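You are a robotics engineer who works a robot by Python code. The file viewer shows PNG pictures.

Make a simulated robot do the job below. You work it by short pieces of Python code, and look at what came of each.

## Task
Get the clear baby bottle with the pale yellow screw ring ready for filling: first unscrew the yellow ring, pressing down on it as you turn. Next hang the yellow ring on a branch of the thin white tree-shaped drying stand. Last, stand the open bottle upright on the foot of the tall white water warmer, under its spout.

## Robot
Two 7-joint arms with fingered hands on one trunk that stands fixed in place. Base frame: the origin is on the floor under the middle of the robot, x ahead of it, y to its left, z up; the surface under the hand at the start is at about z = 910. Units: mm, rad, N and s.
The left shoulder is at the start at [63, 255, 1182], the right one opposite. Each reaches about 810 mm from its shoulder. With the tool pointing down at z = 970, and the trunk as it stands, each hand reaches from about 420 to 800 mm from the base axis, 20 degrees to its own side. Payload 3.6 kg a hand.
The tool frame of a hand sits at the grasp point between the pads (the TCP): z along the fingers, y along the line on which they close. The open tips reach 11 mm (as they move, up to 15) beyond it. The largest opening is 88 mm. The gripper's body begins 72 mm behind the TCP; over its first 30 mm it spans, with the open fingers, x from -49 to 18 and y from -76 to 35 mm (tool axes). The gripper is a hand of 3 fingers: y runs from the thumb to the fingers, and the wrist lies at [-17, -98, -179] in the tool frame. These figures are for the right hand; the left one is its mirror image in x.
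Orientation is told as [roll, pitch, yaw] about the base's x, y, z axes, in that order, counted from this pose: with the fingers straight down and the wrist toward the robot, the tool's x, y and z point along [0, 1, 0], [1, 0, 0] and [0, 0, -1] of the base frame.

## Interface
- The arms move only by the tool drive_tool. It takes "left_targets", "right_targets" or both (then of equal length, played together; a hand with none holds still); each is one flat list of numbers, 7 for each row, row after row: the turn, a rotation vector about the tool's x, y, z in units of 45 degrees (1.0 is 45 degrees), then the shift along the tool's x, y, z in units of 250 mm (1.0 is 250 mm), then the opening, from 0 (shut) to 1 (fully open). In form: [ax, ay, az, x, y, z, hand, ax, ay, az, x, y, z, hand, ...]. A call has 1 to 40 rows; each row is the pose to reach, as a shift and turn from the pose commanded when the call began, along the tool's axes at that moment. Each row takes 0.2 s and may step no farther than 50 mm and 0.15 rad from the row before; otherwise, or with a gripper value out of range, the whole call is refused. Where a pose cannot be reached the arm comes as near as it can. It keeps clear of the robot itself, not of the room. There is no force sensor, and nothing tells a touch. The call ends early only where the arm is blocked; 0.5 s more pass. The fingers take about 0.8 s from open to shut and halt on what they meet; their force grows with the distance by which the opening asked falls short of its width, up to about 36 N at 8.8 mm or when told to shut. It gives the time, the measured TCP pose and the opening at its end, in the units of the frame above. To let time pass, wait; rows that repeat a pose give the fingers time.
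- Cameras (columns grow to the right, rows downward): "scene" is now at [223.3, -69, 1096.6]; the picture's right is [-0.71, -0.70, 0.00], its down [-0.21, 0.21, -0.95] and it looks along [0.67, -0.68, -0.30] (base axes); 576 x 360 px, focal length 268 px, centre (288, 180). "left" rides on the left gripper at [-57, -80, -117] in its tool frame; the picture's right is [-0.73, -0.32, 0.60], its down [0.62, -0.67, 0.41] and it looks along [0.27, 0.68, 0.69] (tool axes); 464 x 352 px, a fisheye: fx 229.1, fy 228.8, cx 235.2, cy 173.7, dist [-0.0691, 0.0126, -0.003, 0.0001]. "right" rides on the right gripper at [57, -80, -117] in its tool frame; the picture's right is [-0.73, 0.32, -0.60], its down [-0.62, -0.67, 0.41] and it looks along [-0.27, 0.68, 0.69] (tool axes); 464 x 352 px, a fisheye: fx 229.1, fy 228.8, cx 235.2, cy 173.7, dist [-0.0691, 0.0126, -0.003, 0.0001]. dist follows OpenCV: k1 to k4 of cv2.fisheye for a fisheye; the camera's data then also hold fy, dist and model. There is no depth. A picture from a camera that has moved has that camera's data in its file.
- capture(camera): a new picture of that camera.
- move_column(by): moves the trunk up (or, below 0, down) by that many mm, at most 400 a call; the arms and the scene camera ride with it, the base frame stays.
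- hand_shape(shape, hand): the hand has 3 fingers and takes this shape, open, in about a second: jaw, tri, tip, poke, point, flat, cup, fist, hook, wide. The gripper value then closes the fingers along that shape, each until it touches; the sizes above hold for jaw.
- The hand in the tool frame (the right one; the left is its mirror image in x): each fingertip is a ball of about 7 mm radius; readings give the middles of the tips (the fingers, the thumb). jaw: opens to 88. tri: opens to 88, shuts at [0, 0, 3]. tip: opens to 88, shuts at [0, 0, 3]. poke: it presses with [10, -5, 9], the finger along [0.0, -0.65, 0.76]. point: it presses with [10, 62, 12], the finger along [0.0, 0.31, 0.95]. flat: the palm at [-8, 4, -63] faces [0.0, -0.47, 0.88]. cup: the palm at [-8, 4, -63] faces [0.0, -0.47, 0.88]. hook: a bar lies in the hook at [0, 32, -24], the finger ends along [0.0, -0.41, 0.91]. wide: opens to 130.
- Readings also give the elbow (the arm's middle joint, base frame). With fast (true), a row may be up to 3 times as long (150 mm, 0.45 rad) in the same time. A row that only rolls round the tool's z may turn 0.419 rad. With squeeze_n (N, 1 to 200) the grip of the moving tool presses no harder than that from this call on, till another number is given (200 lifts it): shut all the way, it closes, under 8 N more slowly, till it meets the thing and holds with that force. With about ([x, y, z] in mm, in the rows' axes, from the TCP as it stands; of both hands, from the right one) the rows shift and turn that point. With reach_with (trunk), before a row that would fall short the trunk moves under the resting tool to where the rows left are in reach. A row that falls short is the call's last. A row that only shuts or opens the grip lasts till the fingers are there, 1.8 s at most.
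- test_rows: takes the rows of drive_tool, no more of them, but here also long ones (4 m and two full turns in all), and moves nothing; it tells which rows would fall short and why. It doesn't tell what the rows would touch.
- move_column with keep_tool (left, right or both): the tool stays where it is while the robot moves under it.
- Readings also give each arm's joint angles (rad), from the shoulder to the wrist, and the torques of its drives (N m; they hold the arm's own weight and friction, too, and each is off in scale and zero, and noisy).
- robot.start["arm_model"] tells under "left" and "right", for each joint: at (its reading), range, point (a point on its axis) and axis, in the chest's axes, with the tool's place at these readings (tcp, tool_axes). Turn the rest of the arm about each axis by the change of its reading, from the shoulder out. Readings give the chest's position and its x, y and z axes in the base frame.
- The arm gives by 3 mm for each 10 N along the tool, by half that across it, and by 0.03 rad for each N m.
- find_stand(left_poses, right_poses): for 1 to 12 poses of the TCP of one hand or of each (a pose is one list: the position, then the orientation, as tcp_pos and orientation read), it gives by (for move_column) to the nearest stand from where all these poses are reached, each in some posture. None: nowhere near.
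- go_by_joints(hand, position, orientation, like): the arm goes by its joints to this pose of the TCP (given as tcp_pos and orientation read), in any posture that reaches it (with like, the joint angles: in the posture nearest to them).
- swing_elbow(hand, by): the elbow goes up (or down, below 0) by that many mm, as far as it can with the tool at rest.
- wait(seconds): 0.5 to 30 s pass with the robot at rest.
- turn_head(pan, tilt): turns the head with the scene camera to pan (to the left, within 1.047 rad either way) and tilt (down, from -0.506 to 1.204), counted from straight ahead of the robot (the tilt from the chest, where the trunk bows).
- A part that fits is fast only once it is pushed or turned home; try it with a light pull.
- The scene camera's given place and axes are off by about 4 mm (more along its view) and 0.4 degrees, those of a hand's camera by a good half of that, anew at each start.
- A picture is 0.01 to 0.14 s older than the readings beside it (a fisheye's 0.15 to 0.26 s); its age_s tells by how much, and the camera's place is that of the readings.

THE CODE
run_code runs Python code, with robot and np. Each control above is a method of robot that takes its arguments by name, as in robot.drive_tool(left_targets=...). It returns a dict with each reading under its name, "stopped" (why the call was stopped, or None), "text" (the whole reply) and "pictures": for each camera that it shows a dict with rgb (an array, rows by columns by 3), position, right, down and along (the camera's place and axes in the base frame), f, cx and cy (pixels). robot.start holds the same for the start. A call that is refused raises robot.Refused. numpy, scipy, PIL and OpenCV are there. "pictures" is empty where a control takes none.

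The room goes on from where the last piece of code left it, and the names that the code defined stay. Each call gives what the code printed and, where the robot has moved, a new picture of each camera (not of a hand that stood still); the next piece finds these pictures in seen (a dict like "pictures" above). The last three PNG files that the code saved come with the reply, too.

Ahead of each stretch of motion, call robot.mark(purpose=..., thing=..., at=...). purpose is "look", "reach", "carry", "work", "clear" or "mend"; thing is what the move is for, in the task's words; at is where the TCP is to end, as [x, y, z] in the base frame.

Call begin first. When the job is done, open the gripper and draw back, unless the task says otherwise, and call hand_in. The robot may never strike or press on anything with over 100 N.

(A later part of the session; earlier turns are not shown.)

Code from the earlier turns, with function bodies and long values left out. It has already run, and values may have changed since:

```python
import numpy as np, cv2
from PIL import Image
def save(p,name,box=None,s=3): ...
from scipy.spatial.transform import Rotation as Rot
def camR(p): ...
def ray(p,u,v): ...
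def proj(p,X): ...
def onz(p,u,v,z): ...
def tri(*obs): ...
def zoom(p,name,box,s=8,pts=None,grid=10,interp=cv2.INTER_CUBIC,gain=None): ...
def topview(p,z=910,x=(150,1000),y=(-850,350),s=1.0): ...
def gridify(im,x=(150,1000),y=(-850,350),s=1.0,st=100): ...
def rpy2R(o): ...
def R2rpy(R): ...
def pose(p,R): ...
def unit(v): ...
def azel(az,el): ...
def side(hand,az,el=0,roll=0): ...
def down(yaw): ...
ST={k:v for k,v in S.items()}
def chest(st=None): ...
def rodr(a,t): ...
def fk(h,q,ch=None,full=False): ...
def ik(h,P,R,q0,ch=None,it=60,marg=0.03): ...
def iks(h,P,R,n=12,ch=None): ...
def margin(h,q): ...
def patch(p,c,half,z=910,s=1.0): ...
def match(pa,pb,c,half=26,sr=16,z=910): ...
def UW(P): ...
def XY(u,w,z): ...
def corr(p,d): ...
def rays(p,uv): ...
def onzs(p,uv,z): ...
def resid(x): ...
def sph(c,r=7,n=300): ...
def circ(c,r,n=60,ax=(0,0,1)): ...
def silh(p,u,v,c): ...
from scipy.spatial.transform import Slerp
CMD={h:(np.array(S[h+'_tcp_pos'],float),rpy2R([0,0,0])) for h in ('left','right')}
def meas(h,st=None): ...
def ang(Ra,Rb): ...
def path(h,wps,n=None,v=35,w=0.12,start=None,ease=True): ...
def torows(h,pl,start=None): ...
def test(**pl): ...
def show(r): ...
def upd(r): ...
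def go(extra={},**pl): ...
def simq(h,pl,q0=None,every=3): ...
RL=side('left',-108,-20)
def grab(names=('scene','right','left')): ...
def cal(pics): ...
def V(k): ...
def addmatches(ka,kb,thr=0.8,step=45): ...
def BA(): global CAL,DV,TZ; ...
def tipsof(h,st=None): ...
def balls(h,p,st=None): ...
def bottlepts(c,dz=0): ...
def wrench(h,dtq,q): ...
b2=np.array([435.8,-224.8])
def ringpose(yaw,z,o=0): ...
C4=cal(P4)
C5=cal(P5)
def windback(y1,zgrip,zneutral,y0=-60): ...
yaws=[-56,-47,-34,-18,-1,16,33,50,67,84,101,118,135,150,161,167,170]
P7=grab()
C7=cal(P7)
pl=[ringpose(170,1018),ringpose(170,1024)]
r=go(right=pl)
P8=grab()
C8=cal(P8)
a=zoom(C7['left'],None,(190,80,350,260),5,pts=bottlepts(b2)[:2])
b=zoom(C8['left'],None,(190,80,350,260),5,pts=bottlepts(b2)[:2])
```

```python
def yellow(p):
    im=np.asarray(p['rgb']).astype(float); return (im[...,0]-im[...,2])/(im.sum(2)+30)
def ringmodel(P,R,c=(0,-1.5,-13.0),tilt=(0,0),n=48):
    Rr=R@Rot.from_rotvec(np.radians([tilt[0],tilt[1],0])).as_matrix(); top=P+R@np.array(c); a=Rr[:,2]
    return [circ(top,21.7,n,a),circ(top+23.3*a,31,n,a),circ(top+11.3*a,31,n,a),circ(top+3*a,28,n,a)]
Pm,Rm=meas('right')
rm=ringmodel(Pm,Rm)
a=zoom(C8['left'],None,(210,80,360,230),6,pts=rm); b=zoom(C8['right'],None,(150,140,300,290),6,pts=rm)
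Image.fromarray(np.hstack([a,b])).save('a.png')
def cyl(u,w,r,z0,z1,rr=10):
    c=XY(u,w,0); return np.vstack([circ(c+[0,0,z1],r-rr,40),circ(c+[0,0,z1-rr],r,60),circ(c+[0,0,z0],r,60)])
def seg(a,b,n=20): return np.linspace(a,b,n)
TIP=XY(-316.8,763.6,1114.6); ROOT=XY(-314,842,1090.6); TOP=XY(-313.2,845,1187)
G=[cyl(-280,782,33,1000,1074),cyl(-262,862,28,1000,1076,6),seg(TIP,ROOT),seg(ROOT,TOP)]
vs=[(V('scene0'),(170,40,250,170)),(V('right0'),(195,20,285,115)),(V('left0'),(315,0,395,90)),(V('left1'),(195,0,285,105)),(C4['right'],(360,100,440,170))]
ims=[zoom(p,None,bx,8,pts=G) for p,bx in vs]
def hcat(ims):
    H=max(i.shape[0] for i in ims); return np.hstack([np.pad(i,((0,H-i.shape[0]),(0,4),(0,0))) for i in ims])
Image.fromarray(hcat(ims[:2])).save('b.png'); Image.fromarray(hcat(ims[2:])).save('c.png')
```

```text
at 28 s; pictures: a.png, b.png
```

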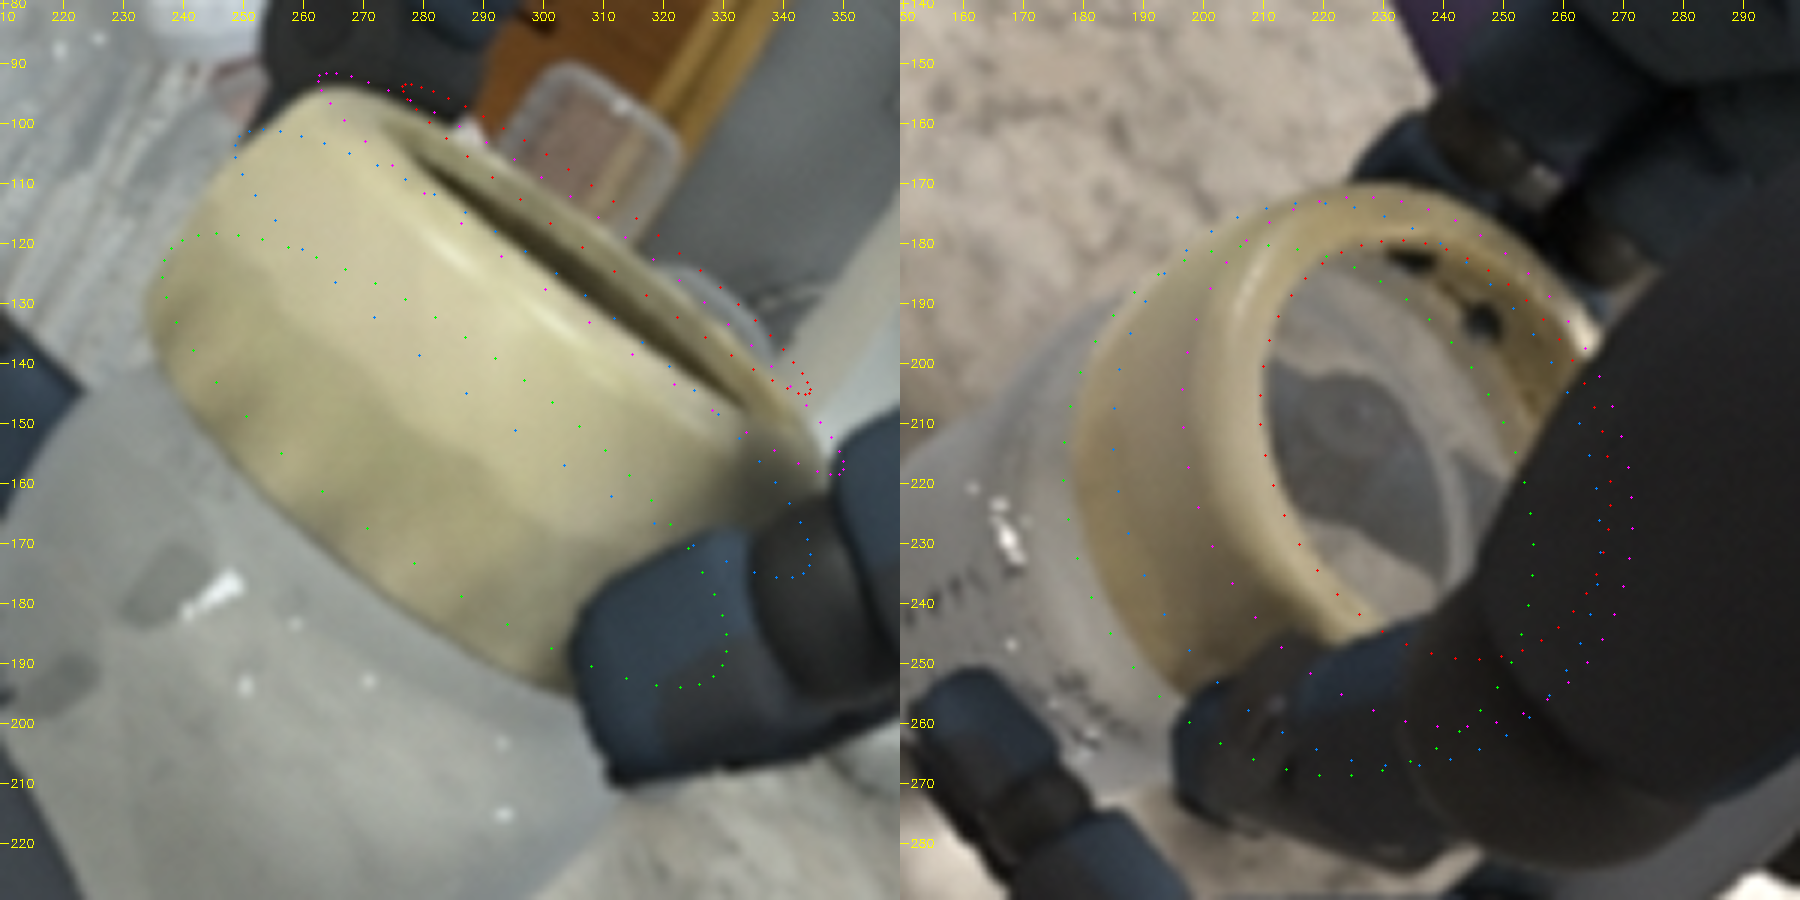

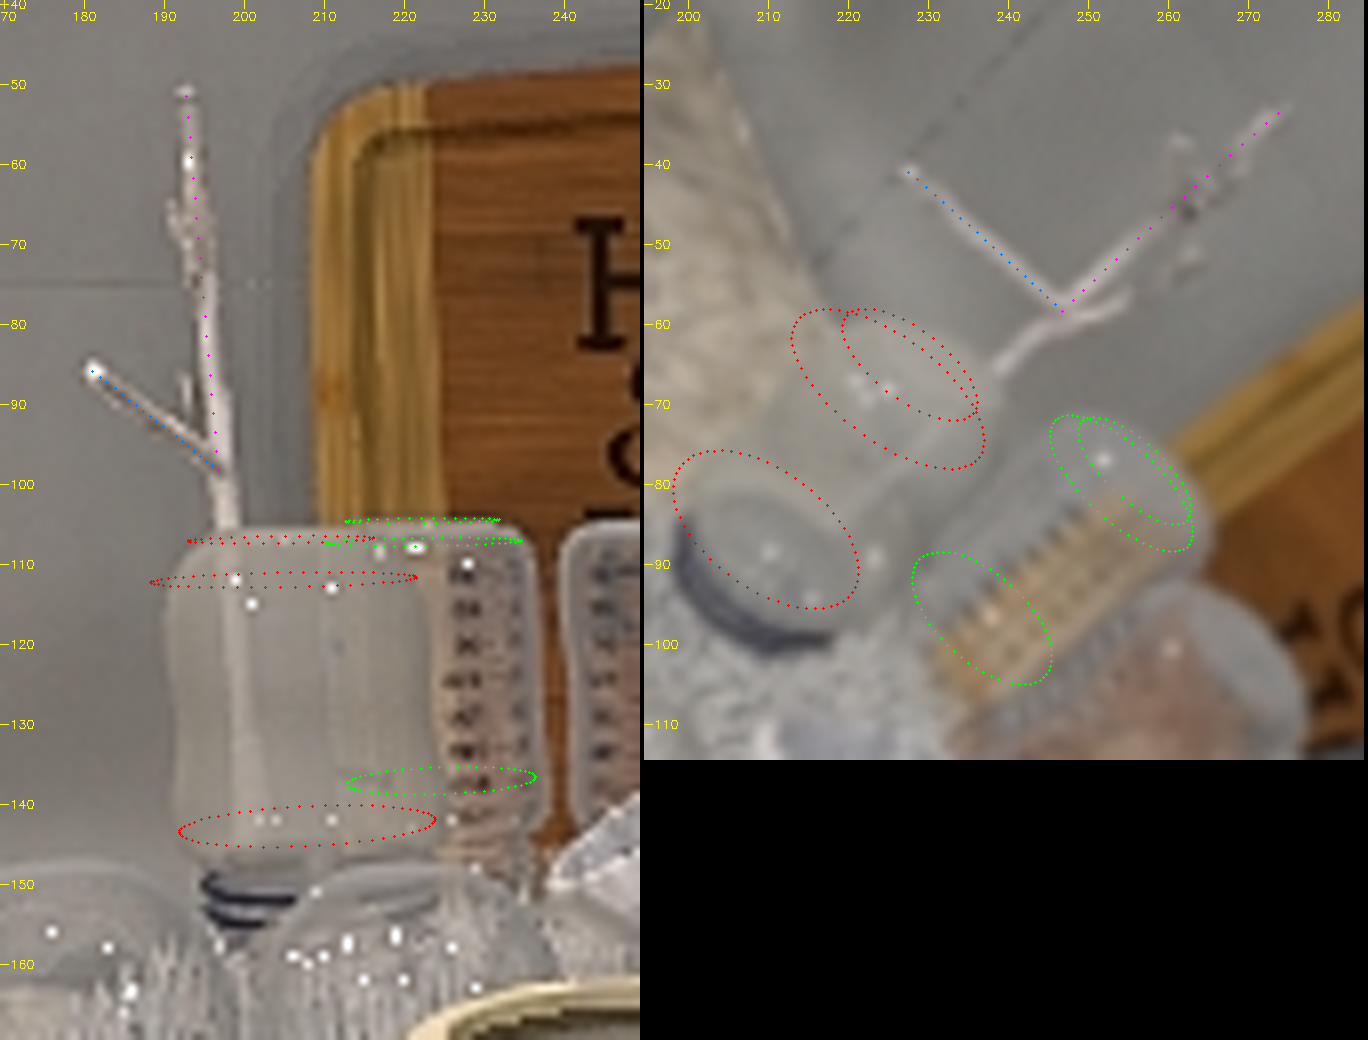

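```python
G=[cyl(-279,790,33,1000,1077),cyl(-260,868,29,1000,1077,6),seg(TIP,ROOT),seg(ROOT,TOP)]
ims=[zoom(p,None,bx,8,pts=G) for p,bx in vs]
Image.fromarray(hcat(ims[:2])).save('b1.png'); Image.fromarray(hcat(ims[2:4])).save('c1.png')
Image.fromarray(hcat([zoom(C4['right'],None,(365,100,440,165),14,gain=(60,200))])).save('d1.png')
```

```text
at 28 s; pictures: b1.png, c1.png, d1.png
```

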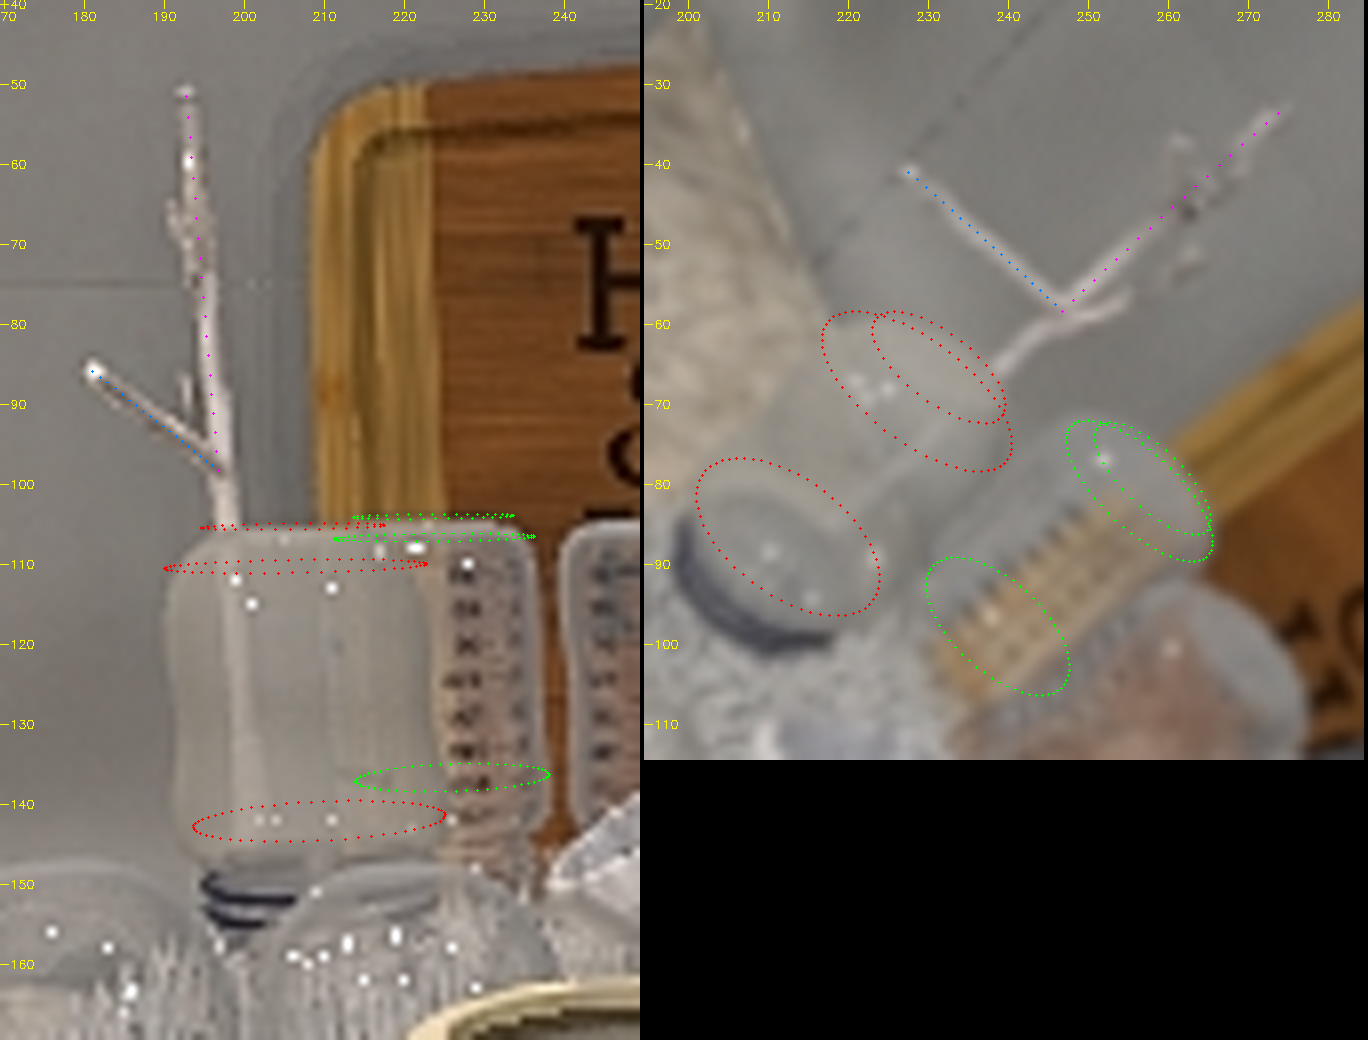

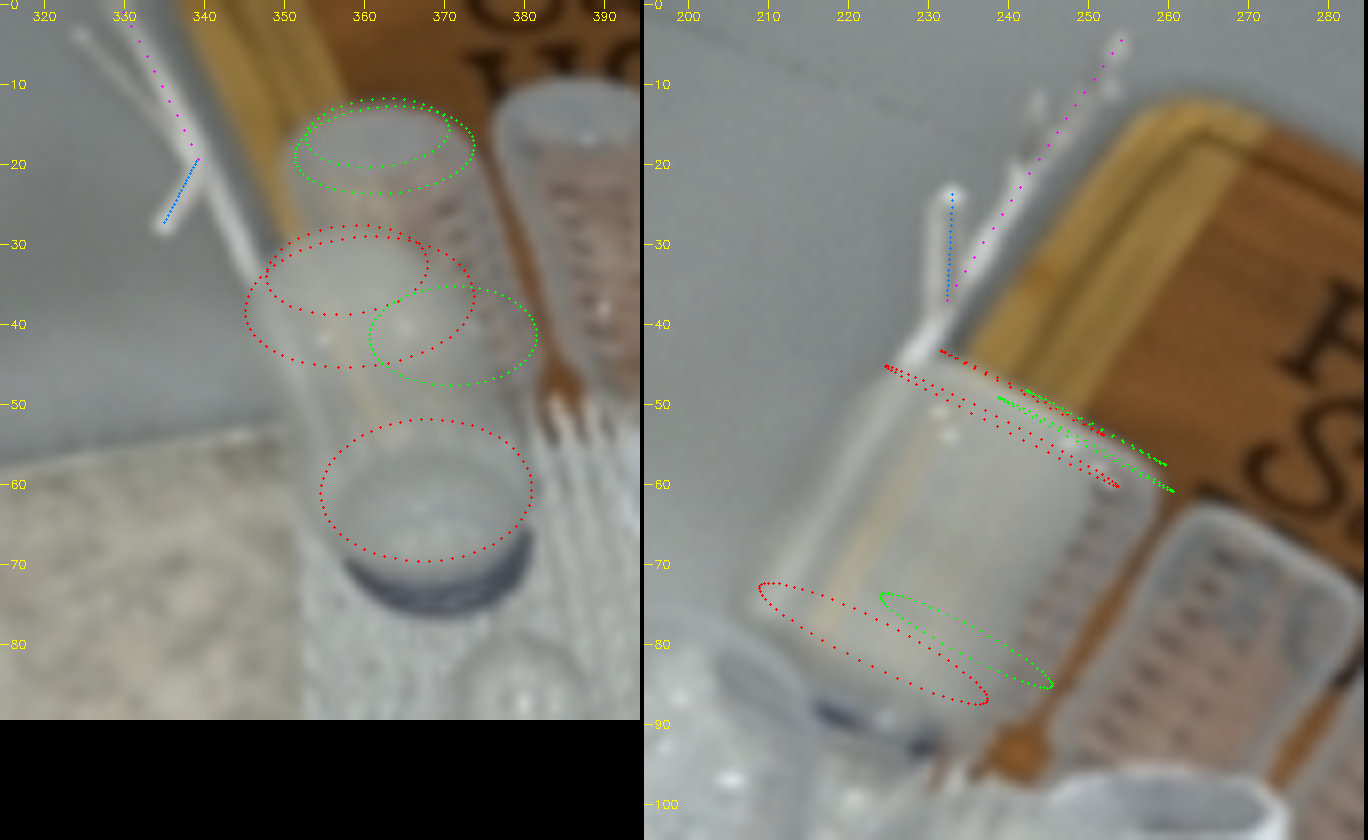

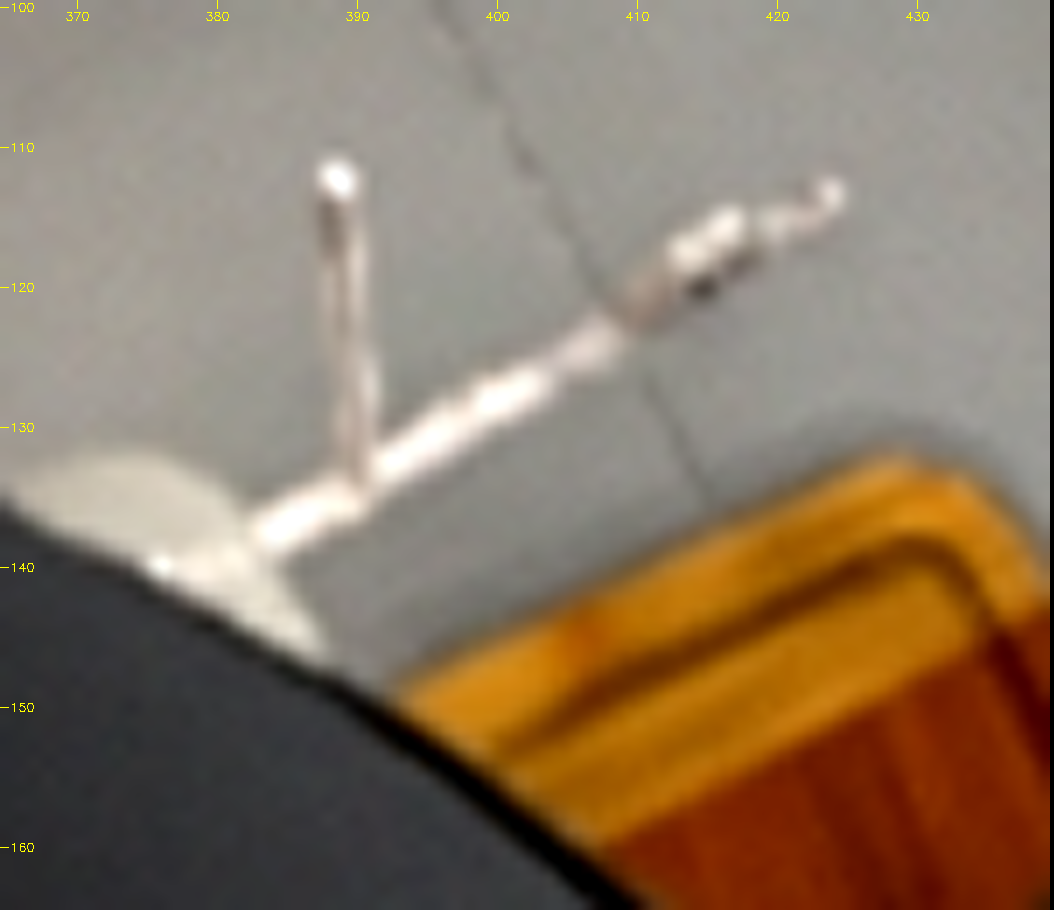

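```python
def onw(p,u,v,w):
    o,d=ray(p,u,v); n=np.array([1,-1,0])/2**.5; return o+d*(w-o@n)/(d@n)
print('cabinet/wall',[UW(onw(V('left0'),u,v,965)).round() for u,v in ((89,64),(105,35),(124,2))])
def chain(*pts,n=4):
    out=[]
    for a,b in zip(pts[:-1],pts[1:]): out+=list(np.linspace(a,b,n,endpoint=False))
    return out+[np.array(pts[-1],float)]
def handsph(tip=33,h='right'):
    s=[]; d=tip-33
    for x in (10,-10): s+=chain((x,tip,3,7.5),(x,42+d*0.6,-9,8.5),(x,53+d*0.1,-28,10),(x,22,-70,14))
    s+=chain((0,-tip-2,2,7.5),(0,-42-d*0.7,-12,11),(0,-42-d*0.4,-42,14),(-3,-30,-82,21))
    for x in (-30,-2):
        s+=chain((x,15,-85,19),(x,-35,-110,22))
    s+=chain((-17,-42,-120,42),(-17,-98,-179,42))
    s+=chain((25,-62,-135,10),(62,-85,-128,26))
    s=np.array(s)
    if h=='left': s[:,0]*=-1
    return s
RC=np.array([0,-1,-11.5])
def ringpts():
    t=np.linspace(0,2*np.pi,48,endpoint=False); o=[]
    for r_,z in ((21.7,0),(21.7,3),(26,0.5),(29,5),(31,12),(31,18),(31,23.5),(27,23.5),(24,12)):
        o.append(np.c_[r_*np.cos(t),r_*np.sin(t),np.full(48,z),np.zeros(48)])
    o=np.vstack(o); o[:,:3]+=RC; return o
def dseg(X,a,b):
    t=np.clip((X-a)@(b-a)/((b-a)@(b-a)),0,1); return np.linalg.norm(X-a-np.outer(t,b-a),axis=1)
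def dcyl(X,u,w,r,z1,rr):
    c=XY(u,w,0); dr=np.linalg.norm(X[:,:2]-c[:2],axis=1)-(r-rr); dz=X[:,2]-(z1-rr)
    return np.hypot(np.maximum(dr,0),np.maximum(dz,0))+np.minimum(np.maximum(dr,dz),0)-rr
GB=[-279,787,33,1076,12]
OB={'branch':lambda X:dseg(X,TIP,ROOT)-2.8,'trunk':lambda X:np.minimum(dseg(X,ROOT-[0,0,150],TOP)-3.5,dseg(X,XY(-314,843,1143),XY(-314,824,1162))-3),
    'green':lambda X:dcyl(X,*GB),'grad':lambda X:dcyl(X,-260,868,29,1077,6)}
def clear(P,R,S_):
    X=P+S_[:,:3]@R.T; return {k:round(float((f(X)-S_[:,3]).min()),1) for k,f in OB.items()}
for az,el,roll in ((-42,-28,165),(-40,-25,160),(-42,-22,165),(-42,-32,170)):
    R=side('right',az,el,roll); print(az,el,roll)
    for u,w,z in ((-318,715,1135),(-318,765,1118),(-319,790,1110),(-321,810,1100),(-323,812,1094)):
        P=XY(u,w,z); wr=P+R@[-17,-98,-179]
        print('  ',(u,w,z),'ring',clear(P,R,ringpts()),'hand',clear(P,R,handsph()),'reach',np.linalg.norm(wr-[63,-255,1180]).round())
    print('   open',clear(P,R,handsph(48)))
```

```text
cabinet/wall [array([-1495.,   965.,  1441.]), array([-1153.,   965.,  1444.]), array([-900.,  965., 1459.])]
-42 -28 165
   (-318, 715, 1135) ring {'branch': 43.0, 'trunk': 80.8, 'green': 57.0, 'grad': 127.7} hand {'branch': 48.5, 'trunk': 96.8, 'green': 69.8, 'grad': 129.7} reach 510.0
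   (-318, 765, 1118) ring {'branch': 17.0, 'trunk': 37.3, 'green': 15.3, 'grad': 76.6} hand {'branch': 23.5, 'trunk': 59.2, 'green': 41.6, 'grad': 79.2} reach 544.0
   (-319, 790, 1110) ring {'branch': 12.6, 'trunk': 24.5, 'green': 4.5, 'grad': 52.4} hand {'branch': 22.3, 'trunk': 43.1, 'green': 33.6, 'grad': 55.8} reach 563.0
   (-321, 810, 1100) ring {'branch': 14.4, 'trunk': 5.5, 'green': 1.4, 'grad': 32.7} hand {'branch': 13.9, 'trunk': 25.9, 'green': 24.9, 'grad': 36.3} reach 579.0
   (-323, 812, 1094) ring {'branch': 11.3, 'trunk': 3.7, 'green': -1.1, 'grad': 29.4} hand {'branch': 13.4, 'trunk': 23.0, 'green': 19.9, 'grad': 31.6} reach 581.0
   open {'branch': 13.4, 'trunk': 33.0, 'green': 23.5, 'grad': 28.3}
-40 -25 160
   (-318, 715, 1135) ring {'branch': 43.3, 'trunk': 81.7, 'green': 55.5, 'grad': 126.8} hand {'branch': 48.0, 'trunk': 94.1, 'green': 71.6, 'grad': 129.7} reach 509.0
   (-318, 765, 1118) ring {'branch': 16.8, 'trunk': 37.5, 'green': 14.6, 'grad': 75.6} hand {'branch': 23.1, 'trunk': 55.7, 'green': 42.3, 'grad': 79.8} reach 543.0
   (-319, 790, 1110) ring {'branch': 13.4, 'trunk': 24.4, 'green': 4.6, 'grad': 51.4} hand {'branch': 22.5, 'trunk': 40.8, 'green': 33.5, 'grad': 56.8} reach 562.0
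   (-321, 810, 1100) ring {'branch': 14.7, 'trunk': 6.4, 'green': 1.8, 'grad': 31.9} hand {'branch': 12.8, 'trunk': 23.6, 'green': 28.3, 'grad': 37.7} reach 578.0
   (-323, 812, 1094) ring {'branch': 11.3, 'trunk': 4.4, 'green': -0.9, 'grad': 28.8} hand {'branch': 13.0, 'trunk': 20.8, 'green': 23.5, 'grad': 32.9} reach 581.0
   open {'branch': 13.0, 'trunk': 30.1, 'green': 28.1, 'grad': 30.7}
-42 -22 165
   (-318, 715, 1135) ring {'branch': 44.4, 'trunk': 83.1, 'green': 55.0, 'grad': 127.5} hand {'branch': 49.4, 'trunk': 97.4, 'green': 70.7, 'grad': 130.6} reach 499.0
   (-318, 765, 1118) ring {'branch': 16.8, 'trunk': 38.1, 'green': 14.3, 'grad': 76.1} hand {'branch': 23.5, 'trunk': 59.5, 'green': 42.1, 'grad': 80.2} reach 533.0
   (-319, 790, 1110) ring {'branch': 14.1, 'trunk': 24.5, 'green': 4.5, 'grad': 51.8} hand {'branch': 22.5, 'trunk': 43.8, 'green': 34.1, 'grad': 56.7} reach 552.0
   (-321, 810, 1100) ring {'branch': 14.6, 'trunk': 7.8, 'green': 1.7, 'grad': 32.2} hand {'branch': 14.9, 'trunk': 26.5, 'green': 25.3, 'grad': 37.1} reach 568.0
   (-323, 812, 1094) ring {'branch': 11.0, 'trunk': 5.9, 'green': -0.9, 'grad': 29.2} hand {'branch': 13.0, 'trunk': 23.6, 'green': 20.1, 'grad': 32.4} reach 571.0
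   open {'branch': 14.3, 'trunk': 33.6, 'green': 23.5, 'grad': 29.6}
-42 -32 170
   (-318, 715, 1135) ring {'branch': 41.1, 'trunk': 79.5, 'green': 58.2, 'grad': 127.4} hand {'branch': 48.4, 'trunk': 98.6, 'green': 67.8, 'grad': 129.0} reach 511.0
   (-318, 765, 1118) ring {'branch': 17.2, 'trunk': 37.2, 'green': 16.1, 'grad': 76.6} hand {'branch': 23.8, 'trunk': 61.9, 'green': 38.6, 'grad': 78.2} reach 546.0
   (-319, 790, 1110) ring {'branch': 11.6, 'trunk': 24.1, 'green': 4.6, 'grad': 52.5} hand {'branch': 21.9, 'trunk': 44.4, 'green': 30.6, 'grad': 54.4} reach 565.0
   (-321, 810, 1100) ring {'branch': 13.9, 'trunk': 4.1, 'green': 1.0, 'grad': 32.8} hand {'branch': 14.7, 'trunk': 27.1, 'green': 21.8, 'grad': 34.6} reach 581.0
   (-323, 812, 1094) ring {'branch': 11.4, 'trunk': 2.4, 'green': -1.2, 'grad': 29.5} hand {'branch': 13.2, 'trunk': 24.3, 'green': 16.7, 'grad': 30.1} reach 583.0
   open {'branch': 13.2, 'trunk': 34.6, 'green': 19.1, 'grad': 25.8}
at 28 s; pictures: none, as the robot has not moved
```

```python
RH=side('right',-42,-24,163)
PRE=XY(-317,733,1128)
Rn=CMD['right'][1]; Pn=CMD['right'][0]
def mixR(Ra,Rb,t): return Slerp([0,1],Rot.from_matrix([Ra,Rb]))(t).as_matrix()
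plR=path('right',[(Pn+[0,0,32],Rn,0)],n=2,ease=False)
plR+=path('right',[(Pn+[18,-6,70],mixR(Rn,RH,0.12),0),(XY(-290,640,1145),mixR(Rn,RH,0.8),0),(XY(-314,700,1137),mixR(Rn,RH,0.97),0),(PRE,RH,0)],start=plR[-1],w=0.13)
n=len(plR); print(n)
simq('right',plR,every=2)
Pl=CMD['left'][0]
plL=[(Pl,RL,0)]*2+[(Pl,RL,1)]*3
REST=Pl-RL[:,2]*150+[0,0,25]
plL+=path('left',[(Pl-RL[:,2]*50,RL,1),(REST,RL,1)],n=9,start=plL[-1]); plL+=[plL[-1]]*(n-len(plL))
test(left=plL,right=plR)
fin=path('right',[(XY(-318,765,1118),RH,0),(XY(-319,790,1111),RH,0),(XY(-322,812,1099),RH,0)],start=plR[-1])
test(right=plR+fin)
for p,R,o in plR:
    X=p+handsph()[:,:3]@R.T; Y=p+ringpts()[:,:3]@R.T
    print(UW(p).round(),'lowest hand',(X[:,2]-handsph()[:,3]).min().round(),'ring',Y[:,2].min().round(),min(clear(p,R,handsph()).values()),min(clear(p,R,ringpts()).values()))
```

```text
21
0 [ 435. -225. 1040.] [-1.08  2.52  1.14  1.53  2.42 -1.75 -2.16] 0.0 elb [ 319. -413. 1264.] wr [ 534. -225. 1219.]
2 [ 437. -226. 1062.] [-1.04  2.51  1.15  1.52  2.44 -1.76 -2.13] 0.0 elb [ 313. -416. 1275.] wr [ 533. -229. 1243.]
4 [ 449. -230. 1089.] [-0.97  2.46  1.16  1.54  2.44 -1.7  -2.04] 0.0 elb [ 298. -429. 1288.] wr [ 524. -248. 1279.]
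6 [ 476. -234. 1108.] [-0.91  2.4   1.17  1.56  2.39 -1.55 -1.92] 0.0 elb [ 282. -444. 1298.] wr [ 513. -270. 1306.]
8 [ 511. -236. 1122.] [-0.86  2.38  1.16  1.57  2.3  -1.38 -1.79] 0.0 elb [ 272. -451. 1304.] wr [ 506. -282. 1322.]
10 [ 551. -238. 1133.] [-0.83  2.38  1.13  1.57  2.18 -1.18 -1.63] 0.0 elb [ 268. -451. 1309.] wr [ 504. -284. 1327.]
12 [ 594. -241. 1141.] [-0.81  2.4   1.07  1.56  2.03 -0.98 -1.42] 0.0 elb [ 270. -445. 1316.] wr [ 507. -279. 1322.]
14 [ 638. -245. 1145.] [-0.79  2.47  0.98  1.54  1.82 -0.77 -1.12] 0.0 elb [ 277. -429. 1324.] wr [ 516. -266. 1307.]
16 [ 681. -254. 1143.] [-0.84  2.54  0.94  1.49  1.45 -0.67 -0.69] 0.0 elb [ 293. -412. 1320.] wr [ 532. -252. 1283.]
18 [ 722. -276. 1136.] [-1.04  2.54  1.13  1.38  1.06 -0.75 -0.44] 0.0 elb [ 316. -410. 1276.] wr [ 557. -251. 1254.]
20 [ 742. -294. 1128.] [-1.12  2.54  1.2   1.29  1.   -0.73 -0.45] 0.007 elb [ 323. -409. 1257.] wr [ 573. -264. 1241.]
every row is in reach
left fingertips at the last pose, as now bent (base frame): [[511.0, -109.0, 1047.0], [513.0, -102.0, 1028.0], [444.0, -82.0, 1038.0]]
right fingertips at the last pose, as now bent (base frame): [[756.0, -269.0, 1109.0], [766.0, -270.0, 1126.0], [724.0, -322.0, 1137.0]]
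right hand would fall short: row 24, 25, 26 (row 24: joint 1, 2 at its end (1 is at the shoulder); short by 30.0 mm and 0.0 rad; another posture of the arm reaches the last pose; with reach_with the robot looks for a place from which the rows are in reach)
right fingertips at the last pose, as now bent (base frame): [[816.0, -321.0, 1080.0], [825.0, -322.0, 1097.0], [783.0, -374.0, 1108.0]]
[-149.  467. 1040.] lowest hand 1030.0 ring 1028.0 215.9 280.9
[-149.  467. 1056.] lowest hand 1046.0 ring 1044.0 222.9 280.9
[-150.  469. 1062.] lowest hand 1051.0 ring 1049.0 227.8 278.5
[-151.  473. 1074.] lowest hand 1061.0 ring 1060.0 238.1 273.3
[-155.  480. 1089.] lowest hand 1075.0 ring 1074.0 250.1 265.6
[-162.  490. 1100.] lowest hand 1082.0 ring 1082.0 241.8 254.0
[-171.  502. 1108.] lowest hand 1088.0 ring 1088.0 232.5 241.3
[-182.  514. 1116.] lowest hand 1093.0 ring 1093.0 222.6 227.7
[-194.  528. 1122.] lowest hand 1098.0 ring 1098.0 211.0 213.7
[-207.  543. 1128.] lowest hand 1102.0 ring 1102.0 198.2 199.4
[-221.  558. 1133.] lowest hand 1105.0 ring 1106.0 185.2 185.2
[-235.  574. 1138.] lowest hand 1109.0 ring 1109.0 172.3 171.4
[-250.  590. 1141.] lowest hand 1111.0 ring 1111.0 159.5 156.6
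[-264.  607. 1143.] lowest hand 1113.0 ring 1113.0 145.9 139.0
[-278.  624. 1145.] lowest hand 1114.0 ring 1113.0 129.5 122.2
[-291.  642. 1145.] lowest hand 1115.0 ring 1113.0 113.3 106.2
[-302.  661. 1143.] lowest hand 1114.0 ring 1111.0 95.3 88.6
[-310.  685. 1140.] lowest hand 1112.0 ring 1107.0 74.2 67.7
[-315.  706. 1136.] lowest hand 1109.0 ring 1103.0 56.2 50.7
[-317.  724. 1131.] lowest hand 1104.0 ring 1098.0 42.0 37.1
[-317.  733. 1128.] lowest hand 1102.0 ring 1095.0 35.4 31.0
at 28 s; pictures: scene
```

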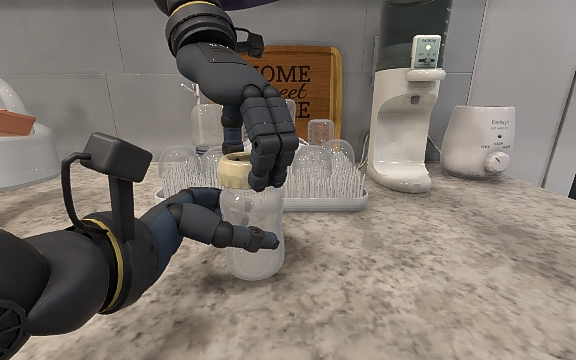

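```python
import time
FIN=XY(-322,812,1099)
def fromwrist(wr,R): return np.array(wr,float)-R@[-17,-98,-179]
def longtest(wps,h='right'):
    r=robot.test_rows(**{h+'_targets':torows(h,wps)}); return r['text'].split('\n')[0]
t0=time.time()
for yaw,pitch in ((20,0),(20,25),(45,25),(0,25)):
  for wr in ((260,-380,1230),(230,-400,1200),(250,-420,1170),(200,-420,1180),(200,-470,1150)):
    Ra=down(yaw); Ra=Rot.from_rotvec(np.radians(pitch)*azel(yaw-90,0)).as_matrix()@Ra
    A=fromwrist(wr,Ra)
    wps=[(Pn+[0,0,45],Rn,0),((Pn+A)/2+[0,0,35],mixR(Rn,Ra,0.5),0),(A,Ra,0),(XY(-200,560,1130),RH,0),(PRE,RH,0),(FIN,RH,0)]
    pl=path('right',wps); q=np.array(ST['right_joint angles']); m2=9
    for p,r_,o in pl:
        q,e=ik('right',p,r_,q); m2=min(m2,q[1])
    print(yaw,pitch,wr,A.round(),'min q2',round(m2,2),q.round(1),'|',longtest(wps)[:110])
print(time.time()-t0)
```

```text
20 0 (260, -380, 1230) [ 346. -331. 1051.] min q2 1.38 [-1.1  2.5  1.   1.1  1.2 -0.5 -0.6] | every row is in reach
20 0 (230, -400, 1200) [ 316. -351. 1021.] min q2 1.2 [-1.1  2.5  1.   1.1  1.2 -0.5 -0.6] | right hand would fall short: row 3, 4 (row 3: joint 4 at its end (1 is at the shoulder); short by 14.0 mm and 
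20 0 (250, -420, 1170) [ 336. -371.  991.] min q2 1.18 [-1.1  2.5  1.   1.1  1.2 -0.5 -0.6] | right hand would fall short: row 6 (row 6: joint 1, 2 at its end (1 is at the shoulder); short by 65.0 mm and 
20 0 (200, -420, 1180) [ 286. -371. 1001.] min q2 1.01 [-1.1  2.5  1.   1.1  1.2 -0.5 -0.6] | right hand would fall short: row 3, 4 (row 3: joint 4 at its end (1 is at the shoulder); short by 25.0 mm and 
20 0 (200, -470, 1150) [ 286. -421.  971.] min q2 0.89 [-1.1  2.5  1.   1.1  1.2 -0.5 -0.6] | right hand would fall short: row 6 (row 6: joint 1, 2 at its end (1 is at the shoulder); short by 65.0 mm and 
20 25 (260, -380, 1230) [ 409. -308. 1109.] min q2 1.4 [-1.1  2.5  1.   1.1  1.2 -0.5 -0.6] | every row is in reach
20 25 (230, -400, 1200) [ 379. -328. 1079.] min q2 1.22 [-1.1  2.5  1.   1.1  1.2 -0.5 -0.6] | right hand would fall short: row 3, 4 (row 3: joint 4 at its end (1 is at the shoulder); short by 7.0 mm and 0
20 25 (250, -420, 1170) [ 399. -348. 1049.] min q2 1.22 [-1.1  2.5  1.   1.1  1.2 -0.5 -0.6] | right hand would fall short: row 6 (row 6: joint 1, 2 at its end (1 is at the shoulder); short by 65.0 mm and 
20 25 (200, -420, 1180) [ 349. -348. 1059.] min q2 1.05 [-1.1  2.5  1.   1.1  1.2 -0.5 -0.6] | right hand would fall short: row 3, 4 (row 3: joint 4 at its end (1 is at the shoulder); short by 14.0 mm and 
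20 25 (200, -470, 1150) [ 349. -398. 1029.] min q2 0.95 [-1.1  2.5  1.   1.1  1.2 -0.5 -0.6] | right hand would fall short: row 6 (row 6: joint 1, 2 at its end (1 is at the shoulder); short by 65.0 mm and 
45 25 (260, -380, 1230) [ 364. -252. 1109.] min q2 1.42 [-1.1  2.5  1.   1.1  1.2 -0.5 -0.6] | every row is in reach
45 25 (230, -400, 1200) [ 334. -272. 1079.] min q2 1.26 [-1.1  2.5  1.   1.1  1.2 -0.5 -0.6] | right hand would fall short: row 3, 4 (row 3: joint 4 at its end (1 is at the shoulder); short by 8.0 mm and 0
45 25 (250, -420, 1170) [ 354. -292. 1049.] min q2 1.23 [-1.1  2.5  1.   1.1  1.2 -0.5 -0.6] | right hand would fall short: row 6 (row 6: joint 1, 2 at its end (1 is at the shoulder); short by 60.0 mm and 
45 25 (200, -420, 1180) [ 304. -292. 1059.] min q2 1.09 [-1.1  2.5  1.   1.1  1.2 -0.5 -0.6] | right hand would fall short: row 3, 4 (row 3: joint 4 at its end (1 is at the shoulder); short by 14.0 mm and 
45 25 (200, -470, 1150) [ 304. -342. 1029.] min q2 0.93 [-1.1  2.5  1.   1.1  1.2 -0.5 -0.6] | right hand would fall short: row 6 (row 6: joint 1, 2 at its end (1 is at the shoulder); short by 60.0 mm and 
0 25 (260, -380, 1230) [ 424. -363. 1109.] min q2 1.35 [-1.1  2.5  1.   1.1  1.2 -0.5 -0.6] | right hand would fall short: row 3 (row 3: joint 4 at its end (1 is at the shoulder); short by 2.0 mm and 0.05
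0 25 (230, -400, 1200) [ 394. -383. 1079.] min q2 1.18 [-1.1  2.5  1.   1.1  1.2 -0.5 -0.6] | right hand would fall short: row 3, 4 (row 3: joint 4 at its end (1 is at the shoulder); short by 12.0 mm and 
0 25 (250, -420, 1170) [ 414. -403. 1049.] min q2 1.19 [-1.1  2.5  1.   1.1  1.2 -0.5 -0.6] | right hand would fall short: row 6 (row 6: joint 1, 2 at its end (1 is at the shoulder); short by 61.0 mm and 
0 25 (200, -420, 1180) [ 364. -403. 1059.] min q2 0.96 [-1.1  2.5  1.   1.1  1.2 -0.5 -0.6] | right hand would fall short: row 3, 4 (row 3: joint 4 at its end (1 is at the shoulder); short by 18.0 mm and 
0 25 (200, -470, 1150) [ 364. -453. 1029.] min q2 0.92 [-1.1  2.5  1.   1.1  1.2 -0.5 -0.6] | right hand would fall short: row 6 (row 6: joint 1, 2 at its end (1 is at the shoulder); short by 61.0 mm and 
18.267108917236328
at 28 s; pictures: scene
```

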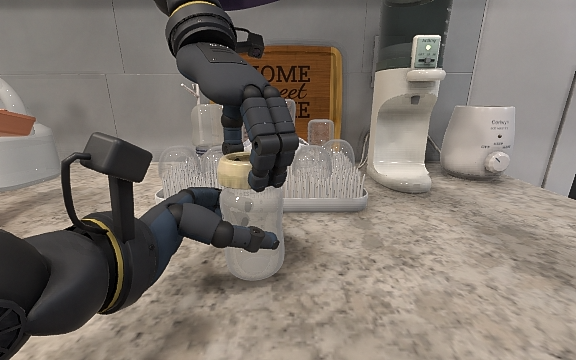

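```python
def carry(yaw,pitch,wr,v=40,w=0.14):
    Ra=down(yaw); Ra=Rot.from_rotvec(np.radians(pitch)*azel(yaw-90,0)).as_matrix()@Ra
    A=fromwrist(wr,Ra)
    pl=path('right',[(Pn+[0,0,32],Rn,0)],n=2,ease=False)
    pl+=path('right',[((Pn+A)/2+[0,0,22],mixR(Rn,Ra,0.4),0),(A,Ra,0),((A+PRE)/2+[0,5,10],mixR(Ra,RH,0.7),0),(PRE,RH,0)],start=pl[-1],v=v,w=w)
    return A,pl
finw=[(XY(-319,790,1111),RH,0),(FIN,RH,0)]
for yaw,pitch in ((45,25),(45,45),(60,40),(30,45)):
  for wr in ((260,-380,1230),(275,-370,1230),(290,-360,1230),(270,-350,1260),(320,-340,1230)):
    A,pl=carry(yaw,pitch,wr)
    L=sum(np.linalg.norm(a[0]-b[0]) for a,b in zip(pl[:-1],pl[1:]))
    print(yaw,pitch,wr,A.round(),len(pl),round(L),'|',longtest((pl+finw)[-40:] if len(pl)<=38 else pl[:2]+pl[3::2]+finw)[:120])
```

```text
45 25 (260, -380, 1230) [ 364. -252. 1109.] 32 492 | right hand would fall short: row 20, 21 (row 20: joint 4 at its end (1 is at the shoulder); short by 4.0 mm and 0.105 ra
45 25 (275, -370, 1230) [ 379. -242. 1109.] 31 465 | right hand would fall short: row 32, 33 (row 32: joint 1, 2 at its end (1 is at the shoulder); short by 36.0 mm and 0.0 
45 25 (290, -360, 1230) [ 394. -232. 1109.] 31 440 | right hand would fall short: row 32, 33 (row 32: joint 1, 2 at its end (1 is at the shoulder); short by 36.0 mm and 0.0 
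45 25 (270, -350, 1260) [ 374. -222. 1139.] 32 496 | right hand would fall short: row 20, 33, 34 (row 20: joint 4 at its end (1 is at the shoulder); short by 1.0 mm and 0.05
45 25 (320, -340, 1230) [ 424. -212. 1109.] 31 403 | right hand would fall short: row 32, 33 (row 32: joint 1, 2 at its end (1 is at the shoulder); short by 36.0 mm and 0.0 
45 45 (260, -380, 1230) [ 386. -229. 1173.] 33 508 | every row is in reach
45 45 (275, -370, 1230) [ 401. -219. 1173.] 33 490 | right hand would fall short: row 34, 35 (row 34: joint 1, 2 at its end (1 is at the shoulder); short by 32.0 mm and 0.0 
45 45 (290, -360, 1230) [ 416. -209. 1173.] 32 476 | right hand would fall short: row 33, 34 (row 33: joint 1, 2 at its end (1 is at the shoulder); short by 36.0 mm and 0.0 
45 45 (270, -350, 1260) [ 396. -199. 1203.] 33 537 | right hand would fall short: row 34, 35 (row 34: joint 1, 2 at its end (1 is at the shoulder); short by 32.0 mm and 0.0 
45 45 (320, -340, 1230) [ 446. -189. 1173.] 32 457 | right hand would fall short: row 25, 26, 27, 28, 29, 30, 31, 32, 33, 34 (row 25: joint 2, 5 at its end (1 is at the shou
60 40 (260, -380, 1230) [ 340. -207. 1156.] 31 568 | right hand would fall short: row 18, 19 (row 18: joint 4 at its end (1 is at the shoulder); short by 2.0 mm and 0.087 ra
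60 40 (275, -370, 1230) [ 355. -197. 1156.] 31 548 | right hand would fall short: row 32, 33 (row 32: joint 1, 2 at its end (1 is at the shoulder); short by 36.0 mm and 0.0 
60 40 (290, -360, 1230) [ 370. -187. 1156.] 31 530 | right hand would fall short: row 32, 33 (row 32: joint 1, 2 at its end (1 is at the shoulder); short by 36.0 mm and 0.0 
60 40 (270, -350, 1260) [ 350. -177. 1186.] 31 592 | right hand would fall short: row 32, 33 (row 32: joint 1, 2 at its end (1 is at the shoulder); short by 36.0 mm and 0.0 
60 40 (320, -340, 1230) [ 400. -167. 1156.] 31 503 | right hand would fall short: row 23, 24, 25, 26, 27, 28, 29, 30, 31, 32, 33 (row 23: joint 2, 5 at its end (1 is at the 
30 45 (260, -380, 1230) [ 421. -267. 1173.] 34 468 | right hand would fall short: row 35, 36 (row 35: joint 1, 2 at its end (1 is at the shoulder); short by 32.0 mm and 0.0 
30 45 (275, -370, 1230) [ 436. -257. 1173.] 34 451 | right hand would fall short: row 35, 36 (row 35: joint 1, 2 at its end (1 is at the shoulder); short by 34.0 mm and 0.0 
30 45 (290, -360, 1230) [ 451. -247. 1173.] 34 437 | right hand would fall short: row 35, 36 (row 35: joint 1, 2 at its end (1 is at the shoulder); short by 34.0 mm and 0.0 
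30 45 (270, -350, 1260) [ 431. -237. 1203.] 34 490 | right hand would fall short: row 35, 36 (row 35: joint 1, 2 at its end (1 is at the shoulder); short by 32.0 mm and 0.0 
30 45 (320, -340, 1230) [ 481. -227. 1173.] 33 419 | right hand would fall short: row 34, 35 (row 34: joint 1, 2 at its end (1 is at the shoulder); short by 34.0 mm and 0.0
at 28 s; pictures: scene
```

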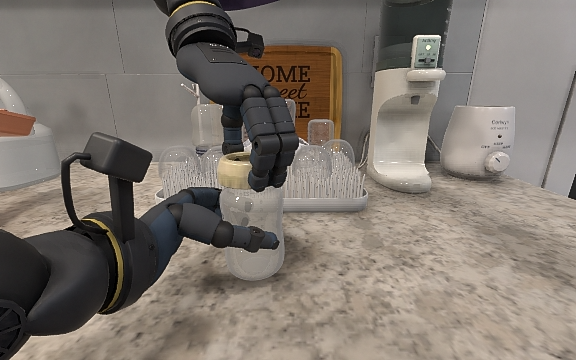

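```python
for yaw,pitch in ((45,25),(55,35),(60,20)):
  for wr in ((270,-400,1230),(270,-430,1230),(255,-420,1260),(250,-400,1290),(250,-450,1230),(240,-440,1290)):
    A,pl=carry(yaw,pitch,wr)
    L=sum(np.linalg.norm(a[0]-b[0]) for a,b in zip(pl[:-1],pl[1:]))
    print(yaw,pitch,wr,A.round(),len(pl),round(L),'|',longtest((pl+finw)[-40:] if len(pl)<=38 else pl[:2]+pl[3::2]+finw)[:120])
```

```text
45 25 (270, -400, 1230) [ 374. -272. 1109.] 31 481 | right hand would fall short: row 32, 33 (row 32: joint 1, 2 at its end (1 is at the shoulder); short by 36.0 mm and 0.0 
45 25 (270, -430, 1230) [ 374. -302. 1109.] 31 499 | right hand would fall short: row 32, 33 (row 32: joint 1, 2 at its end (1 is at the shoulder); short by 36.0 mm and 0.0 
45 25 (255, -420, 1260) [ 359. -292. 1139.] 32 532 | right hand would fall short: row 33, 34 (row 33: joint 1, 2 at its end (1 is at the shoulder); short by 36.0 mm and 0.0 
45 25 (250, -400, 1290) [ 354. -272. 1169.] 32 555 | right hand would fall short: row 33, 34 (row 33: joint 1, 2 at its end (1 is at the shoulder); short by 36.0 mm and 0.0 
45 25 (250, -450, 1230) [ 354. -322. 1109.] 32 545 | right hand would fall short: row 33, 34 (row 33: joint 1, 2 at its end (1 is at the shoulder); short by 36.0 mm and 0.0 
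45 25 (240, -440, 1290) [ 344. -312. 1169.] 32 587 | right hand would fall short: row 33, 34 (row 33: joint 1, 2 at its end (1 is at the shoulder); short by 36.0 mm and 0.0 
55 35 (270, -400, 1230) [ 361. -240. 1140.] 31 516 | right hand would fall short: row 32, 33 (row 32: joint 1, 2 at its end (1 is at the shoulder); short by 36.0 mm and 0.0 
55 35 (270, -430, 1230) [ 361. -270. 1140.] 31 521 | right hand would fall short: row 32, 33 (row 32: joint 1, 2 at its end (1 is at the shoulder); short by 36.0 mm and 0.0 
55 35 (255, -420, 1260) [ 346. -260. 1170.] 31 566 | right hand would fall short: row 32, 33 (row 32: joint 1, 2 at its end (1 is at the shoulder); short by 36.0 mm and 0.0 
55 35 (250, -400, 1290) [ 341. -240. 1200.] 31 600 | right hand would fall short: row 32, 33 (row 32: joint 1, 2 at its end (1 is at the shoulder); short by 36.0 mm and 0.0 
55 35 (250, -450, 1230) [ 341. -290. 1140.] 31 561 | right hand would fall short: row 32, 33 (row 32: joint 1, 2 at its end (1 is at the shoulder); short by 36.0 mm and 0.0 
55 35 (240, -440, 1290) [ 331. -280. 1200.] 32 620 | right hand would fall short: row 33, 34 (row 33: joint 1, 2 at its end (1 is at the shoulder); short by 36.0 mm and 0.0 
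60 20 (270, -400, 1230) [ 332. -259. 1095.] 30 548 | right hand would fall short: row 31, 32 (row 31: joint 1, 2 at its end (1 is at the shoulder); short by 37.0 mm and 0.0 
60 20 (270, -430, 1230) [ 332. -289. 1095.] 30 558 | right hand would fall short: row 31, 32 (row 31: joint 1, 2 at its end (1 is at the shoulder); short by 37.0 mm and 0.0 
60 20 (255, -420, 1260) [ 317. -279. 1125.] 30 591 | right hand would fall short: row 31, 32 (row 31: joint 1, 2 at its end (1 is at the shoulder); short by 37.0 mm and 0.0 
60 20 (250, -400, 1290) [ 312. -259. 1155.] 30 612 | right hand would fall short: row 31, 32 (row 31: joint 1, 2 at its end (1 is at the shoulder); short by 37.0 mm and 0.0 
60 20 (250, -450, 1230) [ 312. -309. 1095.] 30 604 | right hand would fall short: row 31, 32 (row 31: joint 1, 2 at its end (1 is at the shoulder); short by 37.0 mm and 0.0 
60 20 (240, -440, 1290) [ 302. -299. 1155.] 30 640 | right hand would fall short: row 31, 32 (row 31: joint 1, 2 at its end (1 is at the shoulder); short by 37.0 mm and 0.0
at 28 s; pictures: scene
```

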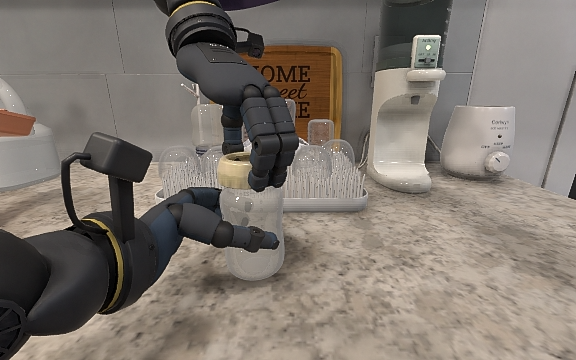

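```python
yaw,pitch=48,32
Ra=Rot.from_rotvec(np.radians(pitch)*azel(yaw-90,0)).as_matrix()@down(yaw)
A=fromwrist((258,-395,1228),Ra); print(A)
plR=path('right',[(Pn+[0,0,32],Rn,0)],n=2,ease=False)
plR+=path('right',[((Pn+A)/2+[0,0,20],mixR(Rn,Ra,0.4),0),(A,Ra,0)],start=plR[-1],w=0.14)
n=len(plR); print(n)
plL=[(Pl,RL,0)]*2+[(Pl,RL,1)]*3
plL+=path('left',[(Pl-RL[:,2]*50,RL,1),(REST,RL,1)],n=9,start=plL[-1]); plL+=[plL[-1]]*(n-len(plL))
t=test(left=plL,right=plR)
if t['text'].startswith('every'):
    robot.mark(purpose='carry',thing='yellow ring to the drying stand',at=[float(a) for a in A])
    r=go(left=plL,right=plR)
```

```text
[ 364.448 -251.372 1128.131]
20
every row is in reach
left fingertips at the last pose, as now bent (base frame): [[511.0, -109.0, 1047.0], [513.0, -102.0, 1028.0], [444.0, -82.0, 1038.0]]
right fingertips at the last pose, as now bent (base frame): [[375.0, -222.0, 1142.0], [390.0, -236.0, 1142.0], [345.0, -272.0, 1107.0]]
left [ 483.   -91.1 1038.4] err [1.8 0.3 0.1] [-0.   0.1  0. ] open 87.8 
   q [1.068, 0.414, -1.117, 1.81, 1.086, -0.548, 1.323] elb [313.3, 358.7, 1018.4] 
   tq [17.31, -1.21, 3.44, 1.79, -0.19, 0.23, -0.05]
right [ 363.8 -251.1 1128.5] err [-0.6  0.3  0.4] [ 0.2  0.1 -0.2] open 43.1 
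   q [-0.81, 1.353, 1.213, 2.517, 1.822, -0.639, -0.103] elb [33.5, -567.1, 1148.7] 
   tq [2.13, 5.8, 4.48, -1.4, 0.34, 0.81, -0.19]
t 32.6 stopped None chest [45.3, -1.8, 1182.3]
at 33 s; pictures: scene, right, left
```

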